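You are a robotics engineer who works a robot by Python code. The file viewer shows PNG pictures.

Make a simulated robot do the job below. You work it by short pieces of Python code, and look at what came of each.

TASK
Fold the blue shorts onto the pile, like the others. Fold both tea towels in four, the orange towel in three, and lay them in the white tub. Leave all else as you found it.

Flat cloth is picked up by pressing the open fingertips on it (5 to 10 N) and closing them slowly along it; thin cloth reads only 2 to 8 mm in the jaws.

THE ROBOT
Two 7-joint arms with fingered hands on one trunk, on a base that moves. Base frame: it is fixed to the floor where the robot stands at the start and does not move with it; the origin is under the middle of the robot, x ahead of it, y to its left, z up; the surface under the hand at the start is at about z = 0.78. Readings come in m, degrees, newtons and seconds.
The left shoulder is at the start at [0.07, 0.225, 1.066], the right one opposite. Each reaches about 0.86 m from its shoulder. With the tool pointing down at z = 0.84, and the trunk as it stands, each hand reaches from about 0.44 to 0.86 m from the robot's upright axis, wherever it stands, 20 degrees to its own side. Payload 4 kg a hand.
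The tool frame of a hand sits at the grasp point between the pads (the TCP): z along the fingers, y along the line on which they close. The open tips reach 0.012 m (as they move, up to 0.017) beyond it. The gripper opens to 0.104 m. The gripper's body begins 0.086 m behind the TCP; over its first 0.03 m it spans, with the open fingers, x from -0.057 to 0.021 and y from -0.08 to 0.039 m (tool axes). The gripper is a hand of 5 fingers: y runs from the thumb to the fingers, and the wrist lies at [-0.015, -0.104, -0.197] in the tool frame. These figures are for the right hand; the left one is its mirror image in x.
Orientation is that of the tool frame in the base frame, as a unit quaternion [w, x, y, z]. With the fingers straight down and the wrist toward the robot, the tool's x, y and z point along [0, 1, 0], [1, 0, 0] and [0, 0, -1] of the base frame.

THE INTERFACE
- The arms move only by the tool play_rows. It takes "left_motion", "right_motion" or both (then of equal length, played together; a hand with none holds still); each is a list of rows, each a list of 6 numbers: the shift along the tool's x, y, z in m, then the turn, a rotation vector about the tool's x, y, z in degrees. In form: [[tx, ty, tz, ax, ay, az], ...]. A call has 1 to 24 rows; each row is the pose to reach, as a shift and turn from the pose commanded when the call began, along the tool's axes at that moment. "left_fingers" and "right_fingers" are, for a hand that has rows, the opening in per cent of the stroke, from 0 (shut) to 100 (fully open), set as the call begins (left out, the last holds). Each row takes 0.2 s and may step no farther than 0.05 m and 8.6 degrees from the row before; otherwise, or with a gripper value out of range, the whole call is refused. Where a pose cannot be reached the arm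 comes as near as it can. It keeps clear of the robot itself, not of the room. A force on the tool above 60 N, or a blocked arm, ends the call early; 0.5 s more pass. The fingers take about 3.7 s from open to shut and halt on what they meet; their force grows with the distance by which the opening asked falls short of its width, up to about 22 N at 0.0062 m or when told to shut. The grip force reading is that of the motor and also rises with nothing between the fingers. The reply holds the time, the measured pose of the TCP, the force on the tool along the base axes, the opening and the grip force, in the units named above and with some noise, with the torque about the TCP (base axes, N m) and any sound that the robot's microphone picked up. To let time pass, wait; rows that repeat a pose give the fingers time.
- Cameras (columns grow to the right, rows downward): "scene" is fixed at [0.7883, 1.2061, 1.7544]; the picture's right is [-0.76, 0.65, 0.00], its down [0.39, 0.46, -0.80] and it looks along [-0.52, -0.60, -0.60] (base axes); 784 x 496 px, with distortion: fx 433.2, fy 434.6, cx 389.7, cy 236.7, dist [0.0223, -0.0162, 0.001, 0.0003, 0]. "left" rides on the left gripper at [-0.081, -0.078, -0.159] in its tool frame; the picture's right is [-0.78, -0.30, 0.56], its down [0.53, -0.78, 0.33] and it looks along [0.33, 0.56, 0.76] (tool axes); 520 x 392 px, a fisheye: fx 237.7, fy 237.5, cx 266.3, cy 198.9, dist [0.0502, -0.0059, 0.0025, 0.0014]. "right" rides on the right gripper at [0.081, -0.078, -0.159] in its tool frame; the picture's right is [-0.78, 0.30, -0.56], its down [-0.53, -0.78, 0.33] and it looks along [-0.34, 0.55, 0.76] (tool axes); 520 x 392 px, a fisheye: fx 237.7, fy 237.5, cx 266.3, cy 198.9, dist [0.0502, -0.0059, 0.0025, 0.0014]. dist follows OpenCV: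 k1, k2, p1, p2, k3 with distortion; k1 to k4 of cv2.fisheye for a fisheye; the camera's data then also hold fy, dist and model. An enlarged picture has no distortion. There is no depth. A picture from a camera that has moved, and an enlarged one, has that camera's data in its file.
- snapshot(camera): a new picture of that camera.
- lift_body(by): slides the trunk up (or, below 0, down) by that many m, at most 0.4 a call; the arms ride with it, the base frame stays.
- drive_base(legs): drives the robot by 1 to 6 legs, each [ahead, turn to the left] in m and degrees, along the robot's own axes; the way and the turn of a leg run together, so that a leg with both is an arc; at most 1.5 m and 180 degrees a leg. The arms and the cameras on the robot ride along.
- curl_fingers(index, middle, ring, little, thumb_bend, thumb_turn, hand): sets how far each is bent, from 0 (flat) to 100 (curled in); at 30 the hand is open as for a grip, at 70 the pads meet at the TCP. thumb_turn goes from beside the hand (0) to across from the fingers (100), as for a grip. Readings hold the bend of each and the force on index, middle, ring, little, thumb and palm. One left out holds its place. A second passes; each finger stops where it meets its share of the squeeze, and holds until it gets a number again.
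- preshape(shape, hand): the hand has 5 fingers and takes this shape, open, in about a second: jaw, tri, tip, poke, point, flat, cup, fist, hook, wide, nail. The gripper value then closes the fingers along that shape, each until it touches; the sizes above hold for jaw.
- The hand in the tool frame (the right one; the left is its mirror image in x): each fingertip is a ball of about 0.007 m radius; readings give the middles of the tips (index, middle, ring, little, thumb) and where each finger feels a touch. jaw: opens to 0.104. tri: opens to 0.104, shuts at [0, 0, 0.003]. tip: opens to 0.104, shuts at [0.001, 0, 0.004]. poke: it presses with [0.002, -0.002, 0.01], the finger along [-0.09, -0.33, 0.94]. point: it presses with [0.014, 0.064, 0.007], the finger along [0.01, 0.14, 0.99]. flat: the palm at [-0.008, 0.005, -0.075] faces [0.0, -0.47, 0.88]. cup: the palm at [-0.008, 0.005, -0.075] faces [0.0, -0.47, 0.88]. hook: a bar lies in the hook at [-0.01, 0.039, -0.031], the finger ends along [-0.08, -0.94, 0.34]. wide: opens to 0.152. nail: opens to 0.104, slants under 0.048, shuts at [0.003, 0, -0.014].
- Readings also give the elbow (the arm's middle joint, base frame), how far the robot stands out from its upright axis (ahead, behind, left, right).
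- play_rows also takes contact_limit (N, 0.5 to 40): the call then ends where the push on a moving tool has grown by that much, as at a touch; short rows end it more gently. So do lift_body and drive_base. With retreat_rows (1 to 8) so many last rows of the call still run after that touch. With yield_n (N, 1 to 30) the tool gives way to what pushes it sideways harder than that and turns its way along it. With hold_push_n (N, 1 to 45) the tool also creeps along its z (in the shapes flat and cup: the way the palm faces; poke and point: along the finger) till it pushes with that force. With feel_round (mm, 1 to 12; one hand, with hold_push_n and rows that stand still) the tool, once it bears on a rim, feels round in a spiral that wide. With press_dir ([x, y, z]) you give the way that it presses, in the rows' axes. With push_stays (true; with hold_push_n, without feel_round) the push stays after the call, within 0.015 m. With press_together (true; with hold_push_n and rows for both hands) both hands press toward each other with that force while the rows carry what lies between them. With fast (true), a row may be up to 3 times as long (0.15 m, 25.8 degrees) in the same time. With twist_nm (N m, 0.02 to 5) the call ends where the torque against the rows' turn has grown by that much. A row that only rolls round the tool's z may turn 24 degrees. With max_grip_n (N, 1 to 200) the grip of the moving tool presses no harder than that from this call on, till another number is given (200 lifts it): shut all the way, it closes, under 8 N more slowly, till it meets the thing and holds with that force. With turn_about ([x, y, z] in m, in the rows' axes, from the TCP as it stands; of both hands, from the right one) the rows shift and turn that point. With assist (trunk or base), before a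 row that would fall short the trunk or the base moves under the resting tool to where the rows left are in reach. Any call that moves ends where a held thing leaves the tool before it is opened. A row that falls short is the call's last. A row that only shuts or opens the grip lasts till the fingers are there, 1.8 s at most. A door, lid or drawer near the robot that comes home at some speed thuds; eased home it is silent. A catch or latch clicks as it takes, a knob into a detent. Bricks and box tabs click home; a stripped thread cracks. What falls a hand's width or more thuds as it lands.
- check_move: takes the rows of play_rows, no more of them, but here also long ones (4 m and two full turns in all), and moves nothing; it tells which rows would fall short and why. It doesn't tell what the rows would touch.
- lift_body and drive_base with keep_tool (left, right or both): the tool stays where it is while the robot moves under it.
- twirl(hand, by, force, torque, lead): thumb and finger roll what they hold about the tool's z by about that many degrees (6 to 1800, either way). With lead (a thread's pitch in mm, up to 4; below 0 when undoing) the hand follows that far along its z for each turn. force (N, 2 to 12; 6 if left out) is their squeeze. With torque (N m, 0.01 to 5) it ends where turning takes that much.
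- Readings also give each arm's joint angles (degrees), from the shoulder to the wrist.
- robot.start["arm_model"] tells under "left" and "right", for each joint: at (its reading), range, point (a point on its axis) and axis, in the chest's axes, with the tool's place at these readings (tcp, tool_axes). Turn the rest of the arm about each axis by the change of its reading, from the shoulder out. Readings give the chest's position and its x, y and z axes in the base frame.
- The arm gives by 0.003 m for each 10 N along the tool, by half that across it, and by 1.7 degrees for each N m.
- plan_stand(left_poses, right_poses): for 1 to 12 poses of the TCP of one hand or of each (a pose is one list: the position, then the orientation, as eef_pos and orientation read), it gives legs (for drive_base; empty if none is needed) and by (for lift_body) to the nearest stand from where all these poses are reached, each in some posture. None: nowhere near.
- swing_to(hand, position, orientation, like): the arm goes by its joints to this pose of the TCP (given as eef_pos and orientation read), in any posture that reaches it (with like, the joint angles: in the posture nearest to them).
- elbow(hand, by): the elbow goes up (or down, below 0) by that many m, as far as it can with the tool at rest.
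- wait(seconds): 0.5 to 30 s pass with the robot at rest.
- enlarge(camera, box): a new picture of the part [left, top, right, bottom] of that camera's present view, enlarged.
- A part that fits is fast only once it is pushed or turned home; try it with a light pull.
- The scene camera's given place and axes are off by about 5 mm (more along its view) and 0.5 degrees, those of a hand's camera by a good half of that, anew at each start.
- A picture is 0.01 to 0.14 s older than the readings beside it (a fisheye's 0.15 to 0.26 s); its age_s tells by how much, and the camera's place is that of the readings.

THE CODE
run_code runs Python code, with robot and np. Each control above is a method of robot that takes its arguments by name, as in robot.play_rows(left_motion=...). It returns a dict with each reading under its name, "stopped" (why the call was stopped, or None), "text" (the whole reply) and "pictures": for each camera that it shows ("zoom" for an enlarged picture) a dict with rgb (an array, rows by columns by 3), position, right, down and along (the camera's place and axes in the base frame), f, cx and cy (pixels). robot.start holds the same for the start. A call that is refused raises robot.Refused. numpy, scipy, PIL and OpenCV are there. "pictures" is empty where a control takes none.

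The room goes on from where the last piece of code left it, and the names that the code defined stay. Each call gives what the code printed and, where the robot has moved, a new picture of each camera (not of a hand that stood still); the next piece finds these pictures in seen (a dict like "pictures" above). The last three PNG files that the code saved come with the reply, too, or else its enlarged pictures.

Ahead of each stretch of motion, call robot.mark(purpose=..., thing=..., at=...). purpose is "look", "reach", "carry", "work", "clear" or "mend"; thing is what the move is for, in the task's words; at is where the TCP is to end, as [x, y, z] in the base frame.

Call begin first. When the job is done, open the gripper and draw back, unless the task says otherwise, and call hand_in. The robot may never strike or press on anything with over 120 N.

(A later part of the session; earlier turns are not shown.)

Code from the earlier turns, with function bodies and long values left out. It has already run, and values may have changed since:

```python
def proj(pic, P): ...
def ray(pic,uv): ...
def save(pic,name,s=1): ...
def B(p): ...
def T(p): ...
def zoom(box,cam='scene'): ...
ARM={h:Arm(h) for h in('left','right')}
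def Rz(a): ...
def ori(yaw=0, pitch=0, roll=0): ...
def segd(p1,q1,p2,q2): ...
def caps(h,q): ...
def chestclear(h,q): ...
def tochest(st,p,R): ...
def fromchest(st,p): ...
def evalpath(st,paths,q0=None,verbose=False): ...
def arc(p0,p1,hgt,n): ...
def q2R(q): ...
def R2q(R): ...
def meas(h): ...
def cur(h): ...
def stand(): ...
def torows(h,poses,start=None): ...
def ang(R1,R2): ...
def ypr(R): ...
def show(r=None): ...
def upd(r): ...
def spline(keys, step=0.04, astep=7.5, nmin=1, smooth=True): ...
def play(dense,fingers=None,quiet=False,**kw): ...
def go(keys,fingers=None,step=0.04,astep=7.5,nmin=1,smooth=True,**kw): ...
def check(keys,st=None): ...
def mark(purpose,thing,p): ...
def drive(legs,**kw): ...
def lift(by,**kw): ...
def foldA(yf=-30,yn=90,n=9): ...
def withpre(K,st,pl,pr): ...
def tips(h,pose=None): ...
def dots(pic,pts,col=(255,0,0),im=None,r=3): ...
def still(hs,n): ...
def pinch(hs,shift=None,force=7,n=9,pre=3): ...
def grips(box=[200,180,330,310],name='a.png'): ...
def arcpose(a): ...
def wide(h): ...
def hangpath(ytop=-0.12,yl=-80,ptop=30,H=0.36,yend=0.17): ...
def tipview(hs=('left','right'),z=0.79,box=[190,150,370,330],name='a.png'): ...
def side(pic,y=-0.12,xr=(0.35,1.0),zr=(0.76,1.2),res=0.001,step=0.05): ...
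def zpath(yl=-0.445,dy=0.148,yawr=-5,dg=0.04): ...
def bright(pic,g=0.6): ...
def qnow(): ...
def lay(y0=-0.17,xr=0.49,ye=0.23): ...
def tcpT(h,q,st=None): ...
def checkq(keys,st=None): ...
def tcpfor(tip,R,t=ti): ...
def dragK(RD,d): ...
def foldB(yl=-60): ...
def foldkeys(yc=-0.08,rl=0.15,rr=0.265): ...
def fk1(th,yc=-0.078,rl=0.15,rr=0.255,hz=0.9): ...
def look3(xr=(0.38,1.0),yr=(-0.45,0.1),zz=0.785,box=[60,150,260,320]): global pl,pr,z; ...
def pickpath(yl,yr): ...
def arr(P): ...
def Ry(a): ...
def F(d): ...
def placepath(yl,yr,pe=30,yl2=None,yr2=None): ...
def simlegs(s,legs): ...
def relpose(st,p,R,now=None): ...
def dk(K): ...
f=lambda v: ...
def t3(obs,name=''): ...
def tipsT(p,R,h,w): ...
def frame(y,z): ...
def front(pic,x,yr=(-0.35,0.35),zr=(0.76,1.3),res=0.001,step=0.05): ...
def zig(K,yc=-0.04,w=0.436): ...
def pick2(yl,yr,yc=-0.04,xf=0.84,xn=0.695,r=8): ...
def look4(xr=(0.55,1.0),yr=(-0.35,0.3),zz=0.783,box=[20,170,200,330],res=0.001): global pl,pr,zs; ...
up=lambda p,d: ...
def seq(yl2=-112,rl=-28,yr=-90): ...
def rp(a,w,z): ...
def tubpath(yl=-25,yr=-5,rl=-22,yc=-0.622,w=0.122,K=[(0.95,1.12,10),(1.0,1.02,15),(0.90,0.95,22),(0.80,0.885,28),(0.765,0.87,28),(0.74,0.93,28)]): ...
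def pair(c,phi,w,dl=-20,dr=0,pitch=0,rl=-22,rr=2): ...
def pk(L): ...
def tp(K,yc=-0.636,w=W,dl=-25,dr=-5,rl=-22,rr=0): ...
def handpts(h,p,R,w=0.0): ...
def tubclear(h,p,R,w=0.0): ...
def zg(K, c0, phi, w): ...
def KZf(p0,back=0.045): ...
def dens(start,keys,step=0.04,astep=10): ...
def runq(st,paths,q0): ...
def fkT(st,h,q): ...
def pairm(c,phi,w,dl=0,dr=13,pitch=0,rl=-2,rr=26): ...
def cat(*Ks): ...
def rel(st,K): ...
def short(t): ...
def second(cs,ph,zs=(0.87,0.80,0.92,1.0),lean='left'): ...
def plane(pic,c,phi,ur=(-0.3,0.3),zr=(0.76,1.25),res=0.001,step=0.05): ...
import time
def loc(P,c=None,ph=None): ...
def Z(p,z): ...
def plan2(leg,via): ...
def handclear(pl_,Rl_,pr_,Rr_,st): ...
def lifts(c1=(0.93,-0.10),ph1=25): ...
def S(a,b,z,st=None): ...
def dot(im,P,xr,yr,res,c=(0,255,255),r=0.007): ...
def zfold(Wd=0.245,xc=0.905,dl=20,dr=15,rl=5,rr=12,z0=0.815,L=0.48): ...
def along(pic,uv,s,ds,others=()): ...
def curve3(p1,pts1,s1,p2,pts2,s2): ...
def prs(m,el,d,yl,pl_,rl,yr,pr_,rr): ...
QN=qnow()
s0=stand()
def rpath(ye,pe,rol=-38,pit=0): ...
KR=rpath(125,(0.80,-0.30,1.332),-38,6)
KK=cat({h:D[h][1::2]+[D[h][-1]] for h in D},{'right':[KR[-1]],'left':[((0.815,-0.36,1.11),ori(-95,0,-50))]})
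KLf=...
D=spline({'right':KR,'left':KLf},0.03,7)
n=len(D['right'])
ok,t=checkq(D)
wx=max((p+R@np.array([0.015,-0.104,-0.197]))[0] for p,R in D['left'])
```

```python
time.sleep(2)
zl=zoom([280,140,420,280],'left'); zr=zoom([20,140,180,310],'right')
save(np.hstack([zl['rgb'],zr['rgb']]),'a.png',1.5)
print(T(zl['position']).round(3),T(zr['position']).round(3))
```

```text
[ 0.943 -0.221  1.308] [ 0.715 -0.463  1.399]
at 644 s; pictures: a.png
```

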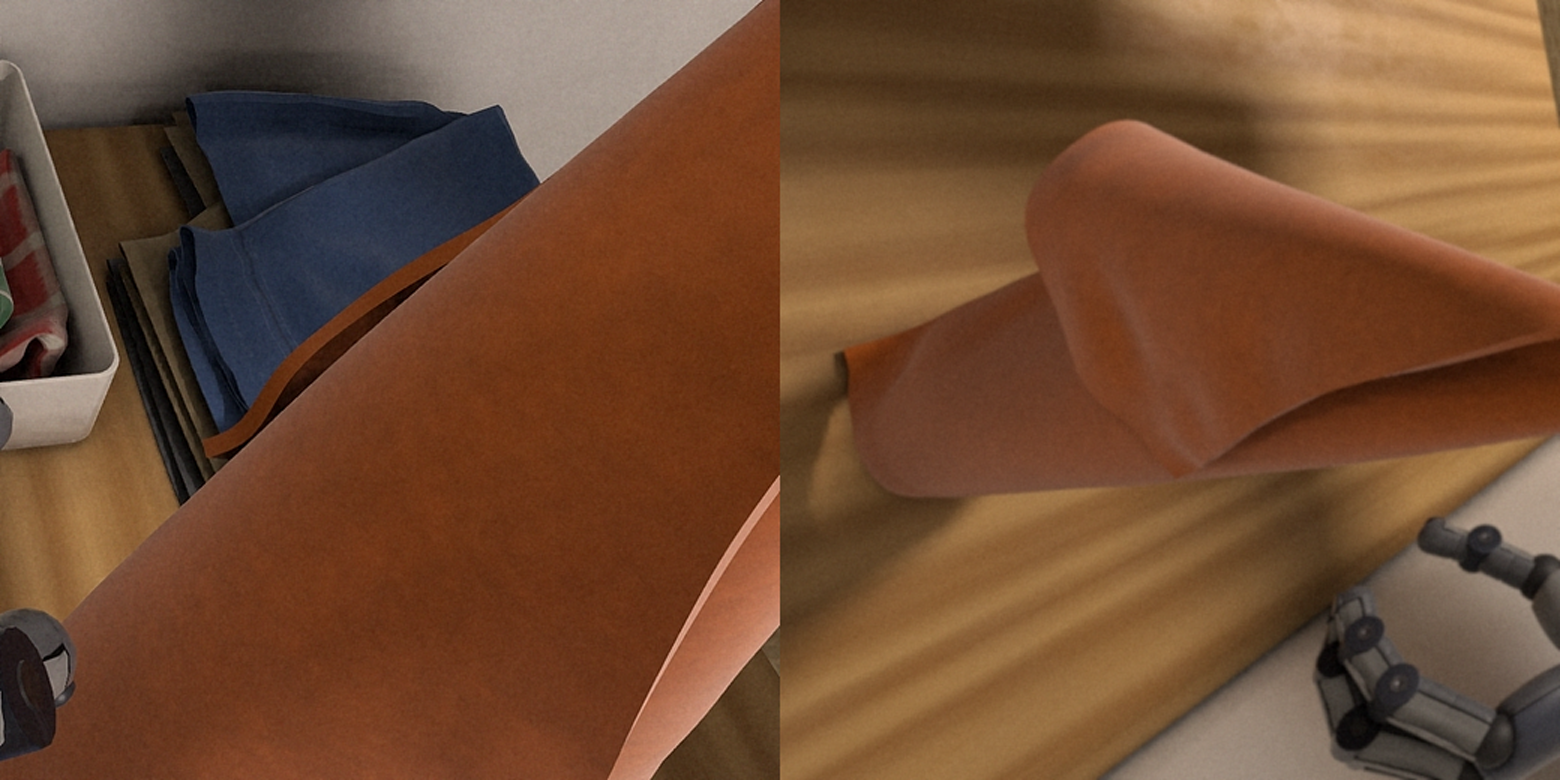

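```python
O1=t3([(zl,(205,442),1.5),(zr,(1176-780,477),1.5)],'O1')
print(np.linalg.norm(O1-meas('right')[0]))
print('H1'); _=curve3(zl,[(205,442),(240,420),(280,365),(340,312),(420,256),(510,205)],1.5,zr,[(1210-780,462),(1260-780,425),(1330-780,392),(1420-780,368)],1.5)
# H2 on the assumption of a right angle at the corner
for uv in [(1140,435),(1095,395),(1065,340),(1035,260)]:
    d=ray(zr,((uv[0]-780)/1.5,uv[1]/1.5)); d/=np.linalg.norm(d); ts=np.arange(0.2,0.6,0.001)
    P=T(zr['position']+ts[:,None]*d); g=meas('right')[0]
    f=np.linalg.norm(P-g,axis=1)**2-(np.linalg.norm(O1-g)**2+np.linalg.norm(P-O1,axis=1)**2)
    i=np.argmin(abs(f)); print(uv,P[i].round(3))
```

```text
O1 [ 0.8294 -0.3433  1.0868] [0.0016 0.0016]
0.2518607550718452
H1
(430, 462) [ 0.826 -0.339  1.101] [0. 0.]
(480, 425) [ 0.803 -0.343  1.15 ] [0. 0.]
(550, 392) [ 0.796 -0.334  1.174] [0.0029 0.0029]
(640, 368) [ 0.803 -0.317  1.189] [0.0122 0.0122]
(1140, 435) [ 0.809 -0.349  1.085]
(1095, 395) [ 0.789 -0.355  1.083]
(1065, 340) [ 0.767 -0.355  1.081]
(1035, 260) [ 0.737 -0.353  1.076]
at 644 s; pictures: none, as the robot has not moved
```

```python
QN=qnow()
RG=ori(-100,0,-52); pG=np.array([0.817,-0.349,1.101]); pre=np.array([0.868,-0.362,1.125])
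D=spline({'left':[((0.893,-0.34,1.135),ori(-92,0,-47)),(pre,RG)]},0.025,6)
KK=cat(D,{'left':[(pG,RG),(pG,ori(-110,0,-58))]}); print(F(evalpath(s0,KK,verbose=True)),checkq(KK))
ok,t=checkq(D); zl1=zl
if ok:
    play(D); time.sleep(1)
    zl=zoom([250,170,420,340],'left'); zr=zoom([20,180,180,340],'right')
    save(np.hstack([zl['rgb'],zr['rgb']]),'a.png',1.5); print(T(zl['position']).round(3),(proj(zl,B(O1))*1.5).round(0))
```

```text
0 left [ 91.  27. -61.  60. 126. -90.  -0.] 0.0001 [0.89 0.02 1.14]
1 left [ 89.  21. -56.  53. 123. -95.  -2.] 0.0002 [ 0.88 -0.01  1.13]
2 left [  87.   16.  -50.   48.  119. -100.   -3.] 0.0 [ 0.87 -0.04  1.12]
3 left [  86.   11.  -47.   44.  118. -104.   -5.] 0.0 [ 0.87 -0.07  1.12]
4 left [ 77.  18. -46.  67. 119. -96.   5.] 0.0001 [ 0.87 -0.03  1.07]
5 left [  79.   11.  -46.   53.  123. -107.   -2.] 0.0 [ 0.86 -0.07  1.08]
{'err': 0.0002, 'arms': 9.0, 'chest': 0.076, 'margin': 8.0, 'elb_y': -0.07, 'elb_z': 1.07} (True, '')
left p [ 0.8688 -0.3606  1.1218] ypr [-100.1    0.2  -52.3] F [ 0.6  0.  -2.9] w 0.0265 gf 0.0 ff [0.1, 0.1, 0.0, 0.0, 0.1, 0.0] q [92, 16, -68, 44, 137, -97, -10] elb [ 0.87 -0.05  1.15]
right p [ 0.7974 -0.299   1.3325] ypr [125.2   5.9 -38.4] F [ 0.  -0.1  0.9] w 0.0 gf 22.4 ff [0.1, 0.0, 0.1, 0.1, 0.0, 0.1] q [112, 10, -52, 55, 137, -101, -90] elb [ 0.57 -0.52  1.26]
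stand [  0.384  -0.1   -30.734   1.13 ] t 646.6
[ 0.957 -0.297  1.282] [196. 358.]
at 647 s; pictures: scene, left, a.png
```

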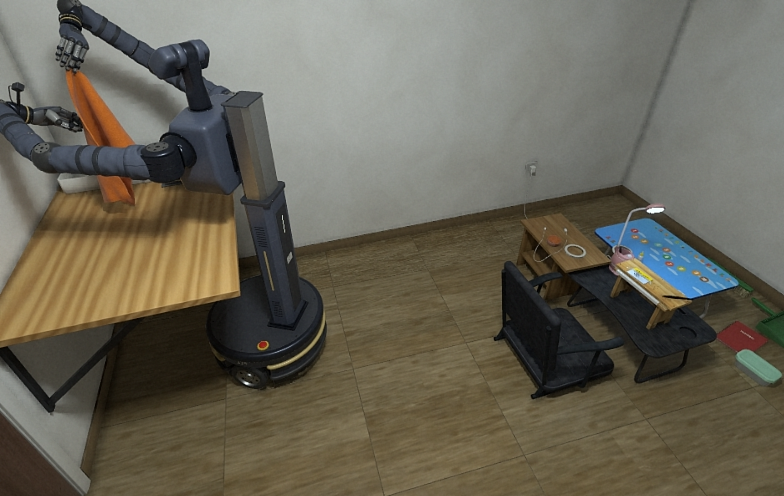

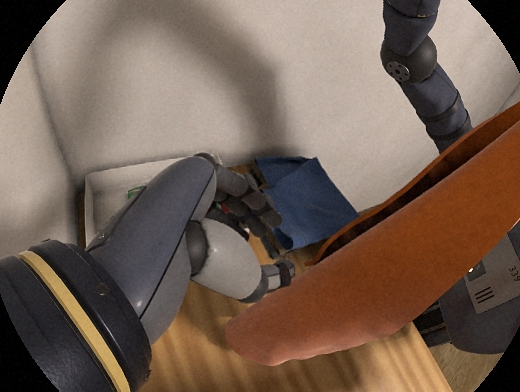

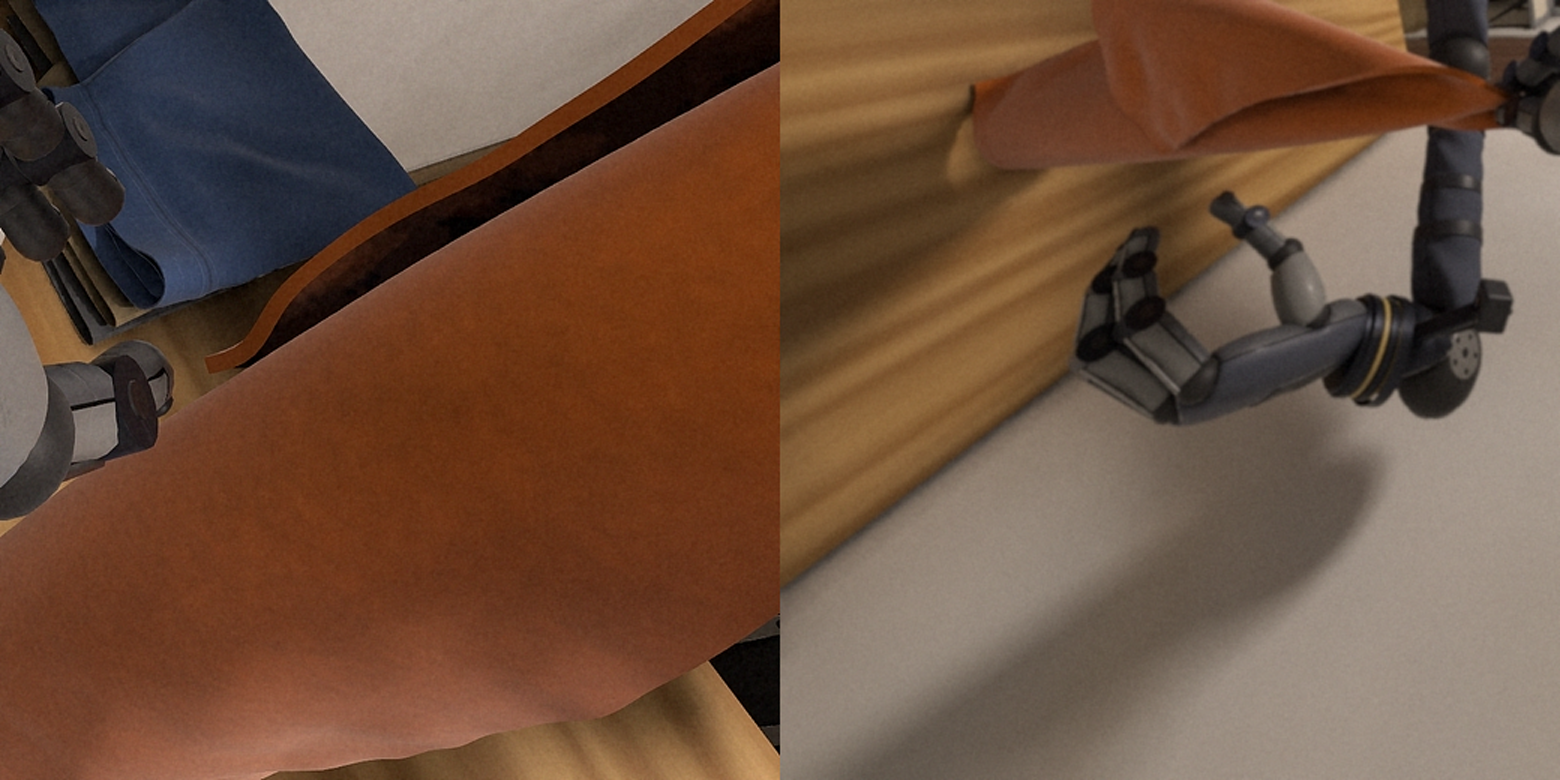

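```python
QN=qnow(); s0=stand(); hh=s0[2]
def dragpath(a,b,y0=125,y1=125,zend=1.10):
    A=S(a[0],a[1],1.335); Bq=S(b[0],b[1],zend)
    KR=[(A*0.6+cur('right')[0]*0.4+np.array([0,0,0.008]),ori(y0,6,-38)),(A,ori(y0,6,-38)),(A*0.7+Bq*0.3+np.array([0,0,0.005]),ori(y0,6,-38)),(Bq,ori(y1,6,-38))]
    KL_=[((0.89,-0.37,1.10),ori(-95,0,-50)),((0.90,-0.375,1.06),ori(-92,0,-48)),((0.905,-0.38,1.01),ori(-90,0,-46)),((0.91,-0.385,0.92),ori(-88,0,-45))]
    return {'right':KR,'left':KL_}
for a,b in [((0.34,0.20),(0.49,0.02)),((0.37,0.22),(0.49,0.02)),((0.39,0.22),(0.50,0.01))]:
    K=dragpath(a,b); D=spline(K,0.035,7); n=len(D['left'])
    KK=cat(D,{'right':[K['right'][-1]],'left':[((0.83,-0.37,0.87),ori(-95,0,-50))]})
    print(a,b,n,F(evalpath(s0,KK)),short(checkq(KK)[1]),runq(s0,KK,QN))
```

```text
(0.34, 0.2) (0.49, 0.02) 16 {'err': 0.0002, 'arms': 0.071, 'chest': 0.027, 'margin': 12.0, 'elb_y': -0.57, 'elb_z': 0.96}  {'left': array([ 55.4101,  14.9554, -46.2241,  60.3039, 102.6933, -86.1279, -15.6248]), 'right': array([ 77.9814,  19.186 , -47.0851,  81.9857, 119.6868, -93.9557, -96.5798])}
(0.37, 0.22) (0.49, 0.02) 16 {'err': 0.0002, 'arms': 0.071, 'chest': 0.017, 'margin': 9.0, 'elb_y': -0.57, 'elb_z': 0.96}  {'left': array([ 55.4107,  14.956 , -46.2257,  60.3039, 102.6948, -86.1271, -15.625 ]), 'right': array([ 77.9635,  19.1703, -47.0513,  81.9857, 119.6609, -93.9769, -96.5676])}
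(0.39, 0.22) (0.5, 0.01) 16 {'err': 0.0002, 'arms': 0.073, 'chest': 0.015, 'margin': 8.0, 'elb_y': -0.57, 'elb_z': 0.96}  {'left': array([ 55.4069,  14.9525, -46.2158,  60.3039, 102.6859, -86.1323, -15.6238]), 'right': array([ 78.2708,  19.5037, -46.6783,  79.6611, 119.8679, -95.6205, -98.363 ])}
at 647 s; pictures: scene
```

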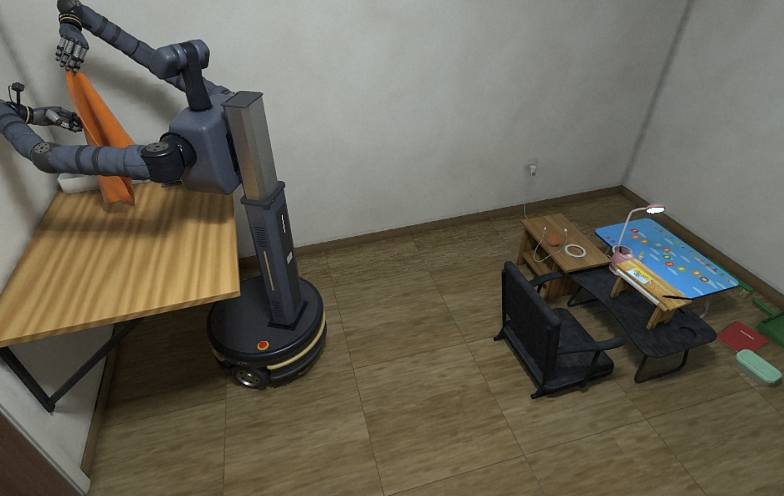

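```python
A=S(0.345,0.205,1.335); Bq=S(0.49,0.02,1.10); print(A,Bq)
KR=[(A*0.55+cur('right')[0]*0.45+np.array([0,0,0.01]),ori(125,6,-38)),(A,ori(125,6,-38)),(A*0.72+Bq*0.28+np.array([0,0,0.008]),ori(125,6,-38)),(A*0.36+Bq*0.64+np.array([0,0,0.004]),ori(125,6,-38)),(Bq,ori(125,6,-38))]
KL_=[((0.91,-0.27,1.10),ori(-78,0,-42)),((0.925,-0.20,1.07),ori(-62,0,-42)),((0.92,-0.23,1.03),ori(-68,0,-42)),((0.91,-0.30,0.98),ori(-78,0,-42)),((0.90,-0.375,0.925),ori(-88,0,-42))]
D=spline({'right':KR,'left':KL_},0.028,6); n=len(D['left']); print(n,F(evalpath(s0,D)))
# clearance of the left arm to the towel's axis
qs={'left':QN['left'].copy()}; cl=[]
for (pl_,Rl_),(pr_,Rr_) in zip(D['left'],D['right']):
    qs['left'],e=ARM['left'].ik(*tochest(s0,pl_,Rl_),qs['left'],30,mid=0.1)
    cl.append(round(float(min(segd(fromchest(s0,a),fromchest(s0,b),pr_,Z(pr_,0.8))-r for a,b,r in caps('left',qs['left']))),3))
print(cl); wx=max((p+R@np.array([0.015,-0.104,-0.197]))[0] for p,R in D['left']); print('wrist x',wx)
ok,t=checkq(D); print(ok,t)
if ok and wx<1.05 and min(cl[2:])>0.04:
    mark('work','orange towel',Bq)
    play(D); time.sleep(1.5)
    zo=zoom([30,110,170,260]); save(zo,'c.png',1.3)
```

```text
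[ 0.7852 -0.0998  1.335 ] [ 0.8153 -0.333   1.1   ]
20 {'err': 0.0002, 'arms': 0.076, 'chest': 0.027, 'margin': 11.0, 'elb_y': -0.57, 'elb_z': 1.01}
[0.09, 0.102, 0.112, 0.12, 0.12, 0.121, 0.12, 0.117, 0.116, 0.115, 0.114, 0.114, 0.111, 0.106, 0.101, 0.097, 0.092, 0.087, 0.083, 0.078]
wrist x 1.048277825531148
True 
left p [ 0.9006 -0.3747  0.9212] ypr [-87.8   0.2 -42.1] F [-1.4 -0.7 -0.3] w 0.0265 gf 0.0 ff [0.1, 0.0, 0.0, 0.0, 0.0, 0.0] q [76, 23, -74, 56, 125, -73, -19] elb [0.88 0.   1.06]
right p [ 0.8134 -0.3331  1.1009] ypr [125.2   5.8 -38.1] F [ 0.3 -0.7  0.6] w 0.0 gf 22.8 ff [0.0, 0.0, 0.0, 0.1, 0.0, 0.0] q [89, 26, -66, 82, 134, -84, -104] elb [ 0.53 -0.6   1.13]
stand [  0.384  -0.1   -30.734   1.127] t 652.6
at 654 s; pictures: scene, right, left, c.png
```

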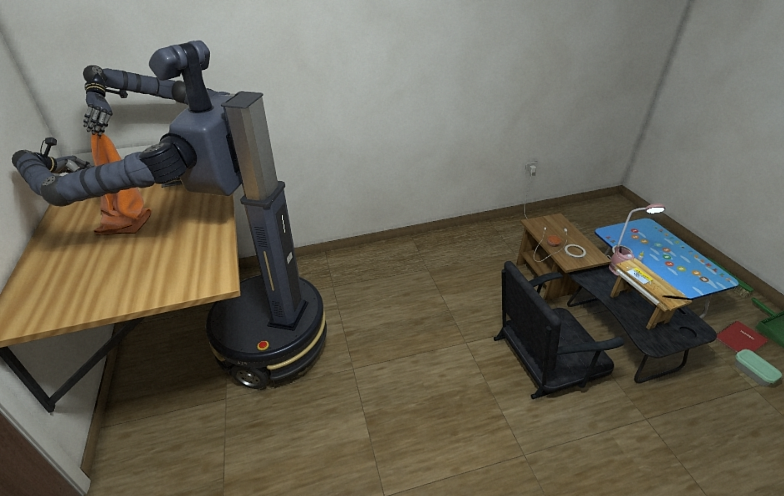

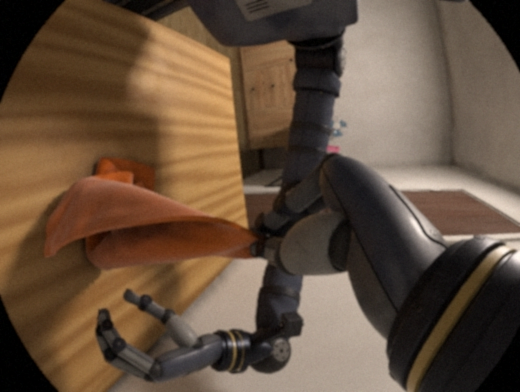

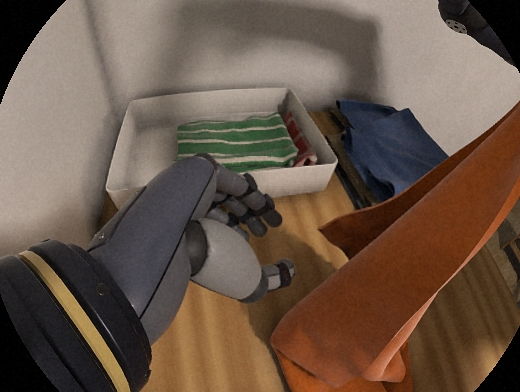

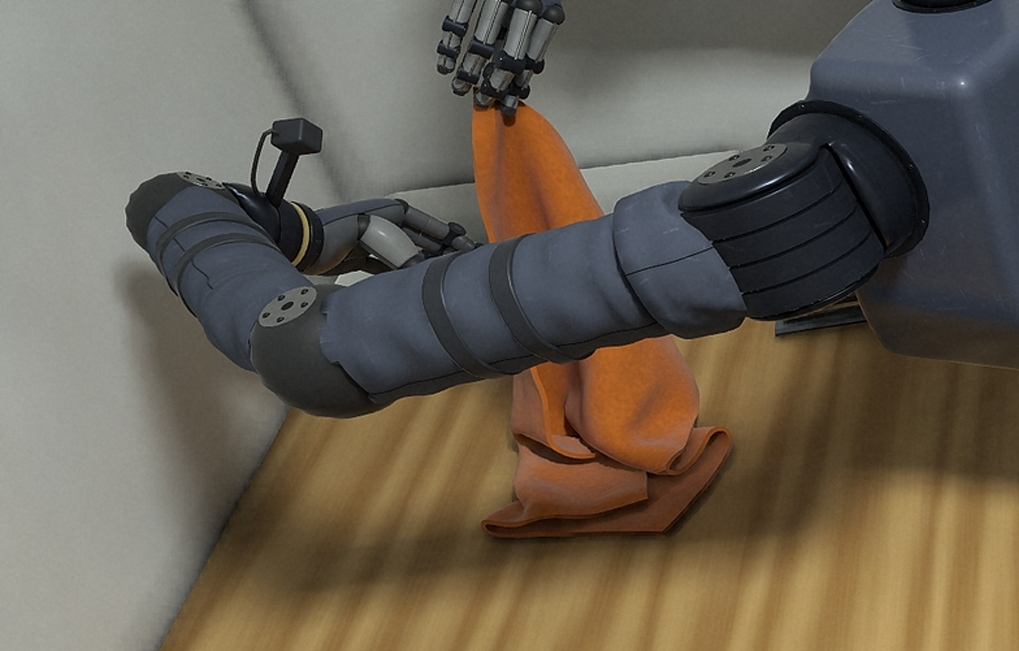

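```python
time.sleep(1)
zl=zoom([290,140,450,300],'left'); zr=zoom([20,160,160,300],'right')
save(np.hstack([zl['rgb'],zr['rgb']]),'a.png',1.5)
print(T(zl['position']).round(3),T(zr['position']).round(3))
```

```text
[ 0.944 -0.295  1.093] [ 0.731 -0.497  1.168]
at 656 s; pictures: a.png
```

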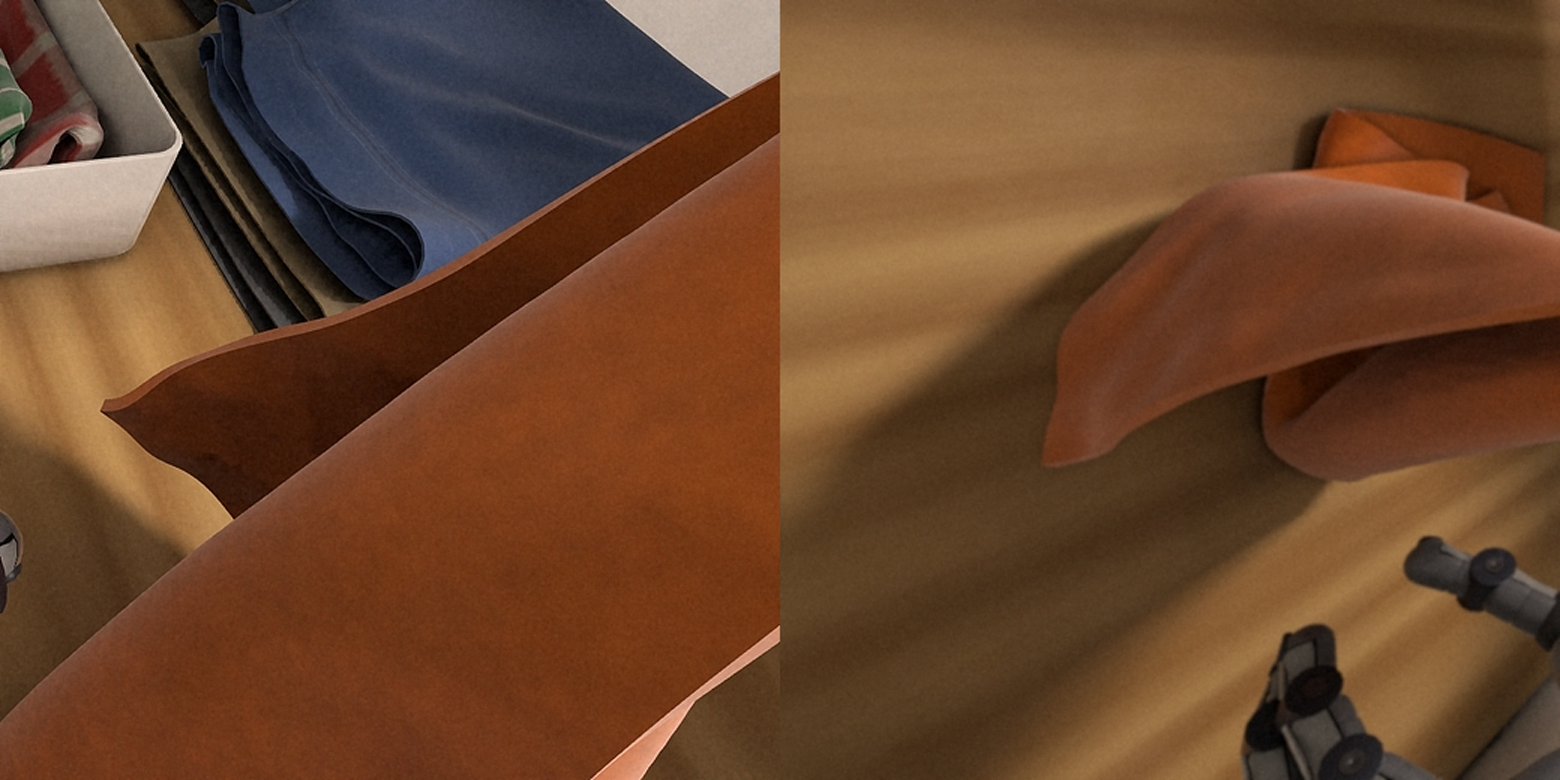

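```python
O1=t3([(zl,(103,405),1.5),(zr,(1045-780,464),1.5)],'O1')
print(np.linalg.norm(O1-meas('right')[0]))
print('H1'); _=curve3(zr,[(265,464),(310,458),(345,435),(400,405),(470,380),(560,355),(700,320)],1.5,zl,[(150,385),(200,360),(300,330),(400,295),(520,222)],1.5)
print('H2'); _=curve3(zr,[(265,464),(275,410),(277,350),(300,305),(350,255),(410,200)],1.5,zl,[(150,455),(195,478),(232,518)],1.5)
```

```text
O1 [ 0.8225 -0.4098  0.8525] [0.0013 0.0013]
0.26013515023361605
H1
(150, 385) [ 0.817 -0.401  0.877] [0. 0.]
(200, 360) [ 0.81  -0.396  0.895] [0. 0.]
(300, 330) [ 0.801 -0.383  0.927] [0.0001 0.0001]
(400, 295) [ 0.797 -0.373  0.955] [0.0001 0.0001]
(520, 222) [ 0.791 -0.368  0.983] [0.0001 0.0001]
H2
(150, 455) [ 0.804 -0.396  0.834] [0.0001 0.0001]
(195, 478) [ 0.789 -0.387  0.829] [0. 0.]
(232, 518) [ 0.778 -0.373  0.821] [0.0001 0.0001]
at 656 s; pictures: none, as the robot has not moved
```

```python
QN=qnow()
RG=ori(-108,0,-47); pG=np.array([0.808,-0.3985,0.8615]); pre=pG-0.035*RG[:,2]
D=spline({'left':[((0.87,-0.402,0.908),ori(-100,0,-45)),(pre,RG),(pG,RG)]},0.02,6)
print(F(evalpath(s0,D))); ok,t=checkq(D); print(ok,t)
if ok:
    mark('reach','orange towel',pG)
    play(D,fingers={'left':30})
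    zl=zoom([200,160,380,340],'left'); zr=zoom([20,180,160,320],'right')
    save(np.hstack([zl['rgb'],zr['rgb']]),'a.png',1.5)
```

```text
{'err': 0.0002, 'arms': 9.0, 'chest': 0.051, 'margin': 18.0, 'elb_y': -0.11, 'elb_z': 0.99}
True 
left p [ 0.8085 -0.3982  0.8583] ypr [-107.8   -0.1  -47.1] F [-1.7 -2.2 -0.3] w 0.0299 gf 0.0 ff [0.1, 0.0, 0.0, 0.0, 0.0, 0.1] q [71, 9, -76, 45, 127, -84, -33] elb [ 0.84 -0.07  1.02]
right p [ 0.8138 -0.3329  1.1007] ypr [125.2   5.8 -38.1] F [ 0.7 -0.8  1. ] w 0.0 gf 21.4 ff [0.0, 0.0, 0.0, 0.0, 0.1, 0.0] q [89, 26, -66, 82, 134, -84, -104] elb [ 0.53 -0.59  1.13]
stand [  0.384  -0.1   -30.729   1.127] t 657.5
at 658 s; pictures: scene, left, a.png
```

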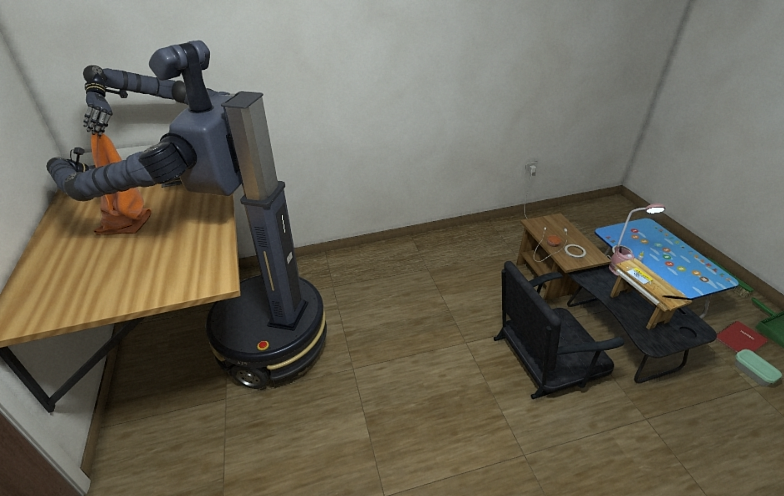

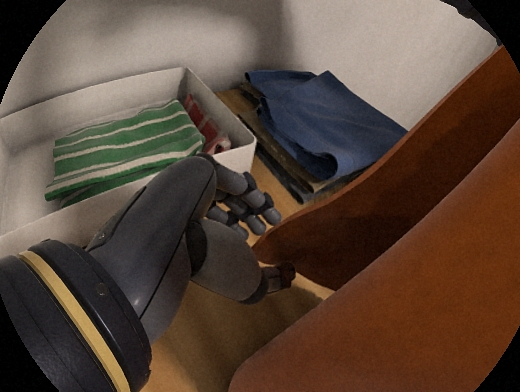

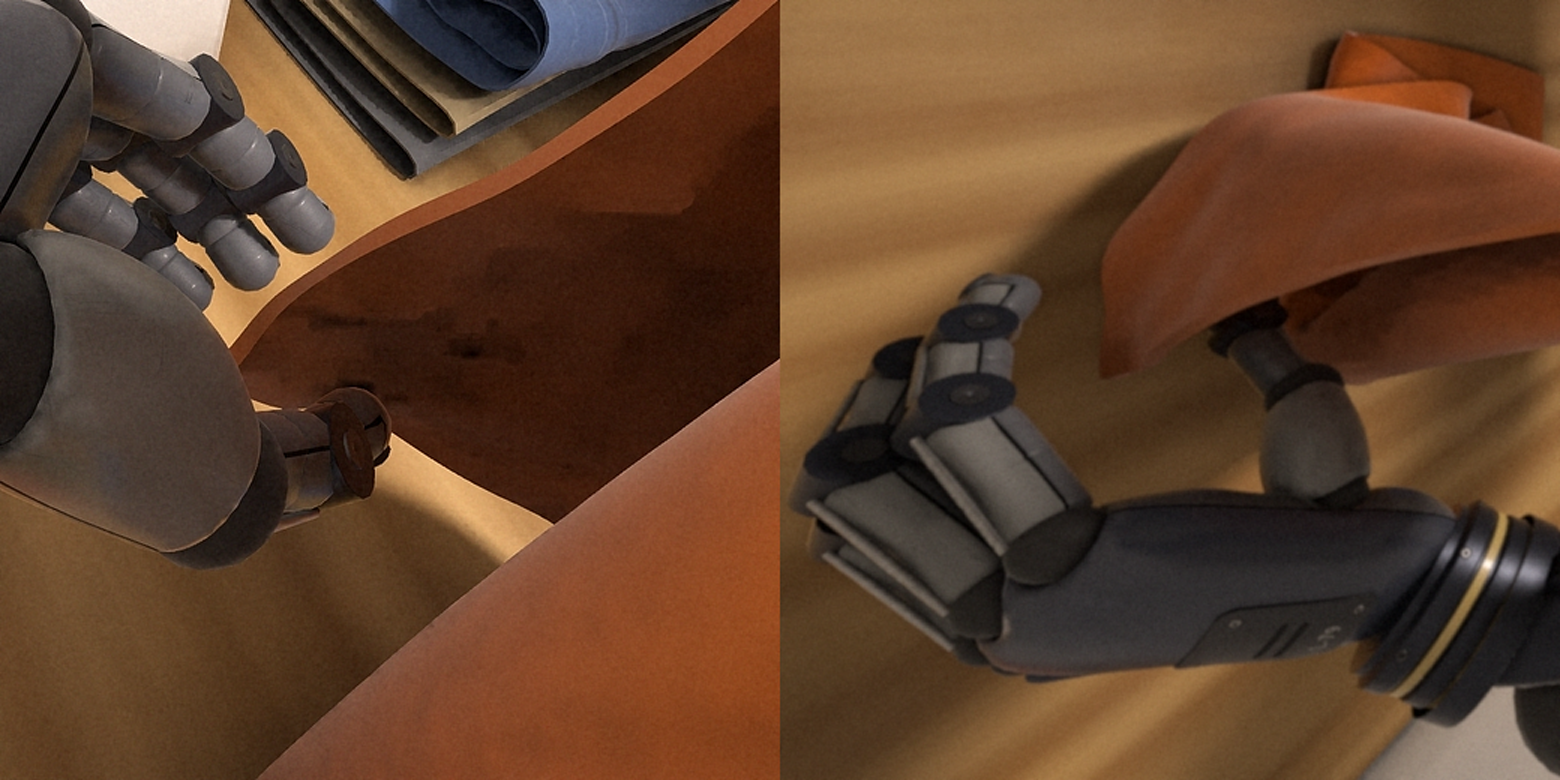

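```python
QN=qnow(); s0=stand()
from scipy.optimize import least_squares
leg1=(-0.128,26)
M=simlegs(s0,[leg1]); stM=(M[0],M[1],M[2],s0[3]); print(M)
def SM(a,b,z): return S(a,b,z,stM)
hM=M[2]
# present hand poses as they will be after the leg
stt={h:fkT(stM,h,QN[h]) for h in QN}
print({h:(stt[h][0].round(3),ypr(stt[h][1])) for h in stt})
def plan3(yr=-45,rr=5,end=(0.56,0.02)):
    KR=[(SM(0.49,0.01,1.20),ori(hM+145,6,-36)),(SM(0.49,-0.03,1.33),ori(hM+110,8,-28)),(SM(0.495,-0.12,1.35),ori(hM+45,12,-15)),(SM(0.50,-0.22,1.345),ori(hM-20,15,0)),
        (SM(0.52,-0.14,1.27),ori(hM-32,14,rr)),(SM(end[0],end[1],1.10),ori(hM+yr,12,rr))]
    KL_=[(SM(0.57,0.04,0.90),ori(hM-65,0,-42)),(SM(0.57,0.14,0.93),ori(hM-40,0,-38)),(SM(0.54,0.19,0.94),ori(hM-10,0,-38)),(SM(0.51,0.20,0.94),ori(hM+10,0,-38)),(SM(0.50,0.20,0.94),ori(hM+20,0,-38)),(SM(0.49,0.19,0.93),ori(hM+30,0,-40))]
    return {'right':KR,'left':KL_}
K=plan3(); D=dens(stt,K,0.04,8); print(len(D['left']),F(evalpath(stM,D)),runq(stM,D,QN))
KK=cat(K,{'right':[K['right'][-1]]*2,'left':[(SM(0.51,0.08,0.86),ori(hM+45,0,-47)),(SM(0.50,0.06,0.86),ori(hM+60,0,-47))]})
print(checkq(KK,stM))
```

```text
[ 0.2631 -0.0614 -4.729 ]
{'left': (array([ 0.776, -0.143,  0.859]), array([-81.8,  -0. , -47.1])), 'right': (array([ 0.752, -0.082,  1.101]), array([151.2,   5.7, -38.1]))}
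34 {'err': 0.0002, 'arms': 0.09, 'chest': 0.038, 'margin': 5.0, 'elb_y': -0.5, 'elb_z': 0.98} {'left': array([ 27.4935,  59.6358, -32.3767, 137.7631,  31.5531, -73.0198, 103.2571]), 'right': array([ 119.8364,   -0.5626, -100.5198,   82.2428,   76.8713, -107.0887,  119.8262])}
(False, 'right hand would fall short: row 6, 7, 8 (row 6: joint 5, 6 at its end (1 is at the shoulder); short by 0.098 m and 144.0 degrees; another ')
at 658 s; pictures: scene
```

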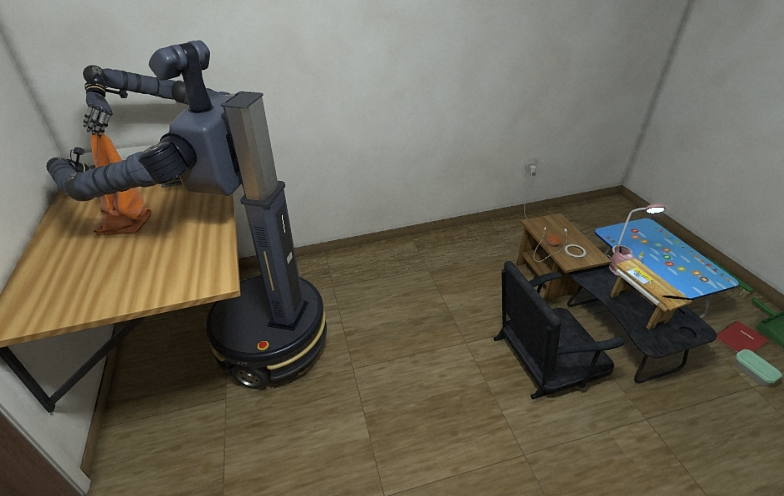

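```python
hh=s0[2]
KR=[(S(0.485,0.02,1.19),ori(122,6,-37)),(S(0.48,0.02,1.30),ori(105,7,-32)),(S(0.485,0.0,1.345),ori(60,10,-20)),(S(0.495,-0.02,1.35),ori(5,14,-8)),(S(0.50,-0.04,1.35),ori(-35,18,2))]
KL_=[((0.86,-0.40,0.90),ori(-98,0,-44)),((0.91,-0.33,0.93),ori(-78,0,-40)),((0.93,-0.25,0.94),ori(-55,0,-38)),((0.925,-0.20,0.94),ori(-35,0,-38)),((0.92,-0.18,0.94),ori(-20,0,-38))]
D=spline({'right':KR,'left':KL_},0.03,7); n=len(D['left']); print(n,F(evalpath(s0,D)))
wx=max((p+R@np.array([0.015,-0.104,-0.197]))[0] for p,R in D['left']); print('wrist x',wx)
ok,t=checkq({h:D[h][:24] for h in D}); print(ok,t)
ok2,t2=checkq({h:D[h][1::2]+[D[h][-1]] for h in D}); print(ok2,t2)
if ok and ok2 and wx<1.05:
    mark('mend','orange towel',KR[-1][0])
    r=play(D)
    if not r['stopped']:
        drive([leg1]); time.sleep(2)
    zo=zoom([40,70,190,260]); save(zo,'c.png',1.3)
```

```text
27 {'err': 0.0002, 'arms': 0.077, 'chest': 0.067, 'margin': 14.0, 'elb_y': -0.58, 'elb_z': 0.99}
wrist x 1.029227935256578
True 
True 
left p [ 0.9201 -0.1789  0.9361] ypr [-20.   -0.3 -38.3] F [ 0.7 -1.3 -1.3] w 0.0299 gf 0.1 ff [0.0, 0.0, 0.0, 0.0, 0.0, 0.1] q [74, 77, -82, 127, 57, -40, 87] elb [0.8  0.28 1.1 ]
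right p [ 0.7908 -0.3897  1.3507] ypr [-35.1  18.2   2. ] F [ 0.2 -0.3  0.8] w 0.0 gf 21.7 ff [0.1, 0.0, 0.0, 0.0, 0.1, 0.1] q [154, 20, -103, 86, 98, -82, 69] elb [ 0.4  -0.48  1.41]
stand [  0.384  -0.1   -30.734   1.127] t 664.9
left p [0.7774 0.1045 0.9363] ypr [  6.   -0.1 -38.4] F [ 2.2  0.6 -1.2] w 0.0299 gf 0.0 ff [0.0, 0.0, 0.0, 0.0, 0.0, 0.0] q [74, 77, -82, 127, 57, -40, 87] elb [0.46 0.47 1.1 ]
right p [ 0.7533 -0.1421  1.3502] ypr [-8.6 18.1  2.4] F [ 0.6 -1.7 -1.2] w 0.0 gf 22.3 ff [0.0, 0.0, 0.1, 0.1, 0.1, 0.0] q [154, 20, -103, 87, 98, -82, 69] elb [ 0.45 -0.4   1.41]
stand [ 0.261 -0.061 -4.642  1.127] t 667.3
at 669 s; pictures: scene, right, left, c.png
```

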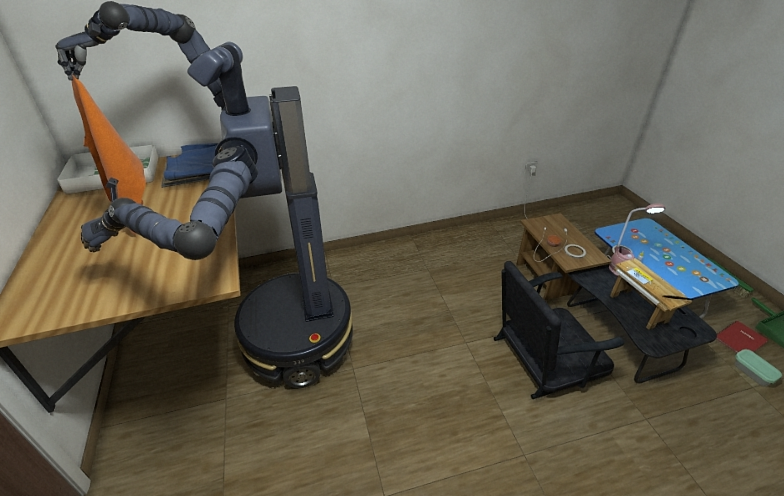

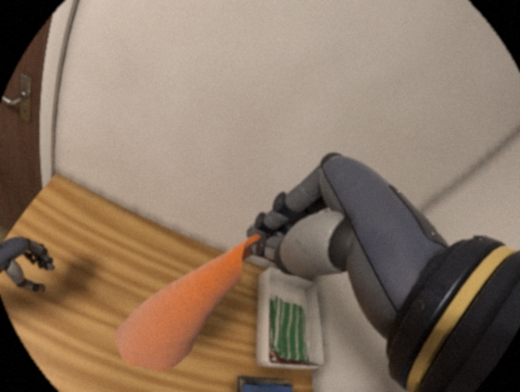

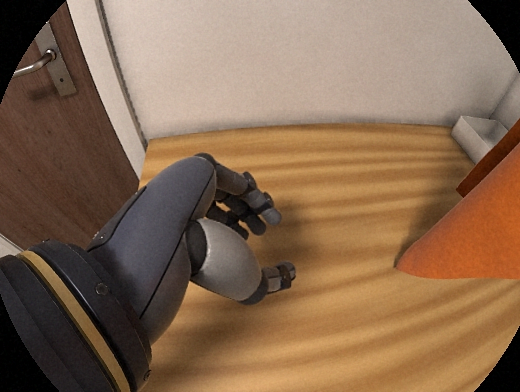

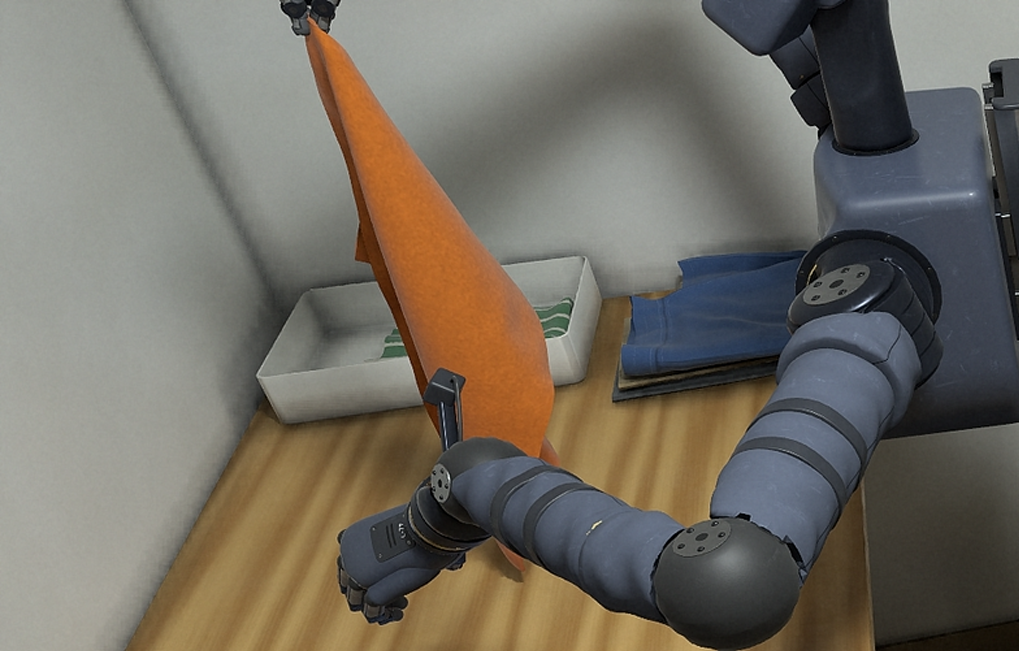

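```python
time.sleep(2)
zo=zoom([55,70,165,200]); save(zo,'c.png',1.4)
zl=zoom([380,60,520,300],'left'); zr=zoom([90,220,290,392],'right'); save(np.hstack([zl['rgb'],zr['rgb']]),'a.png',1.5)
g=meas('right')[0]; print(g)
```

```text
[ 0.7533 -0.1421  1.3502]
at 673 s; pictures: c.png, a.png
```

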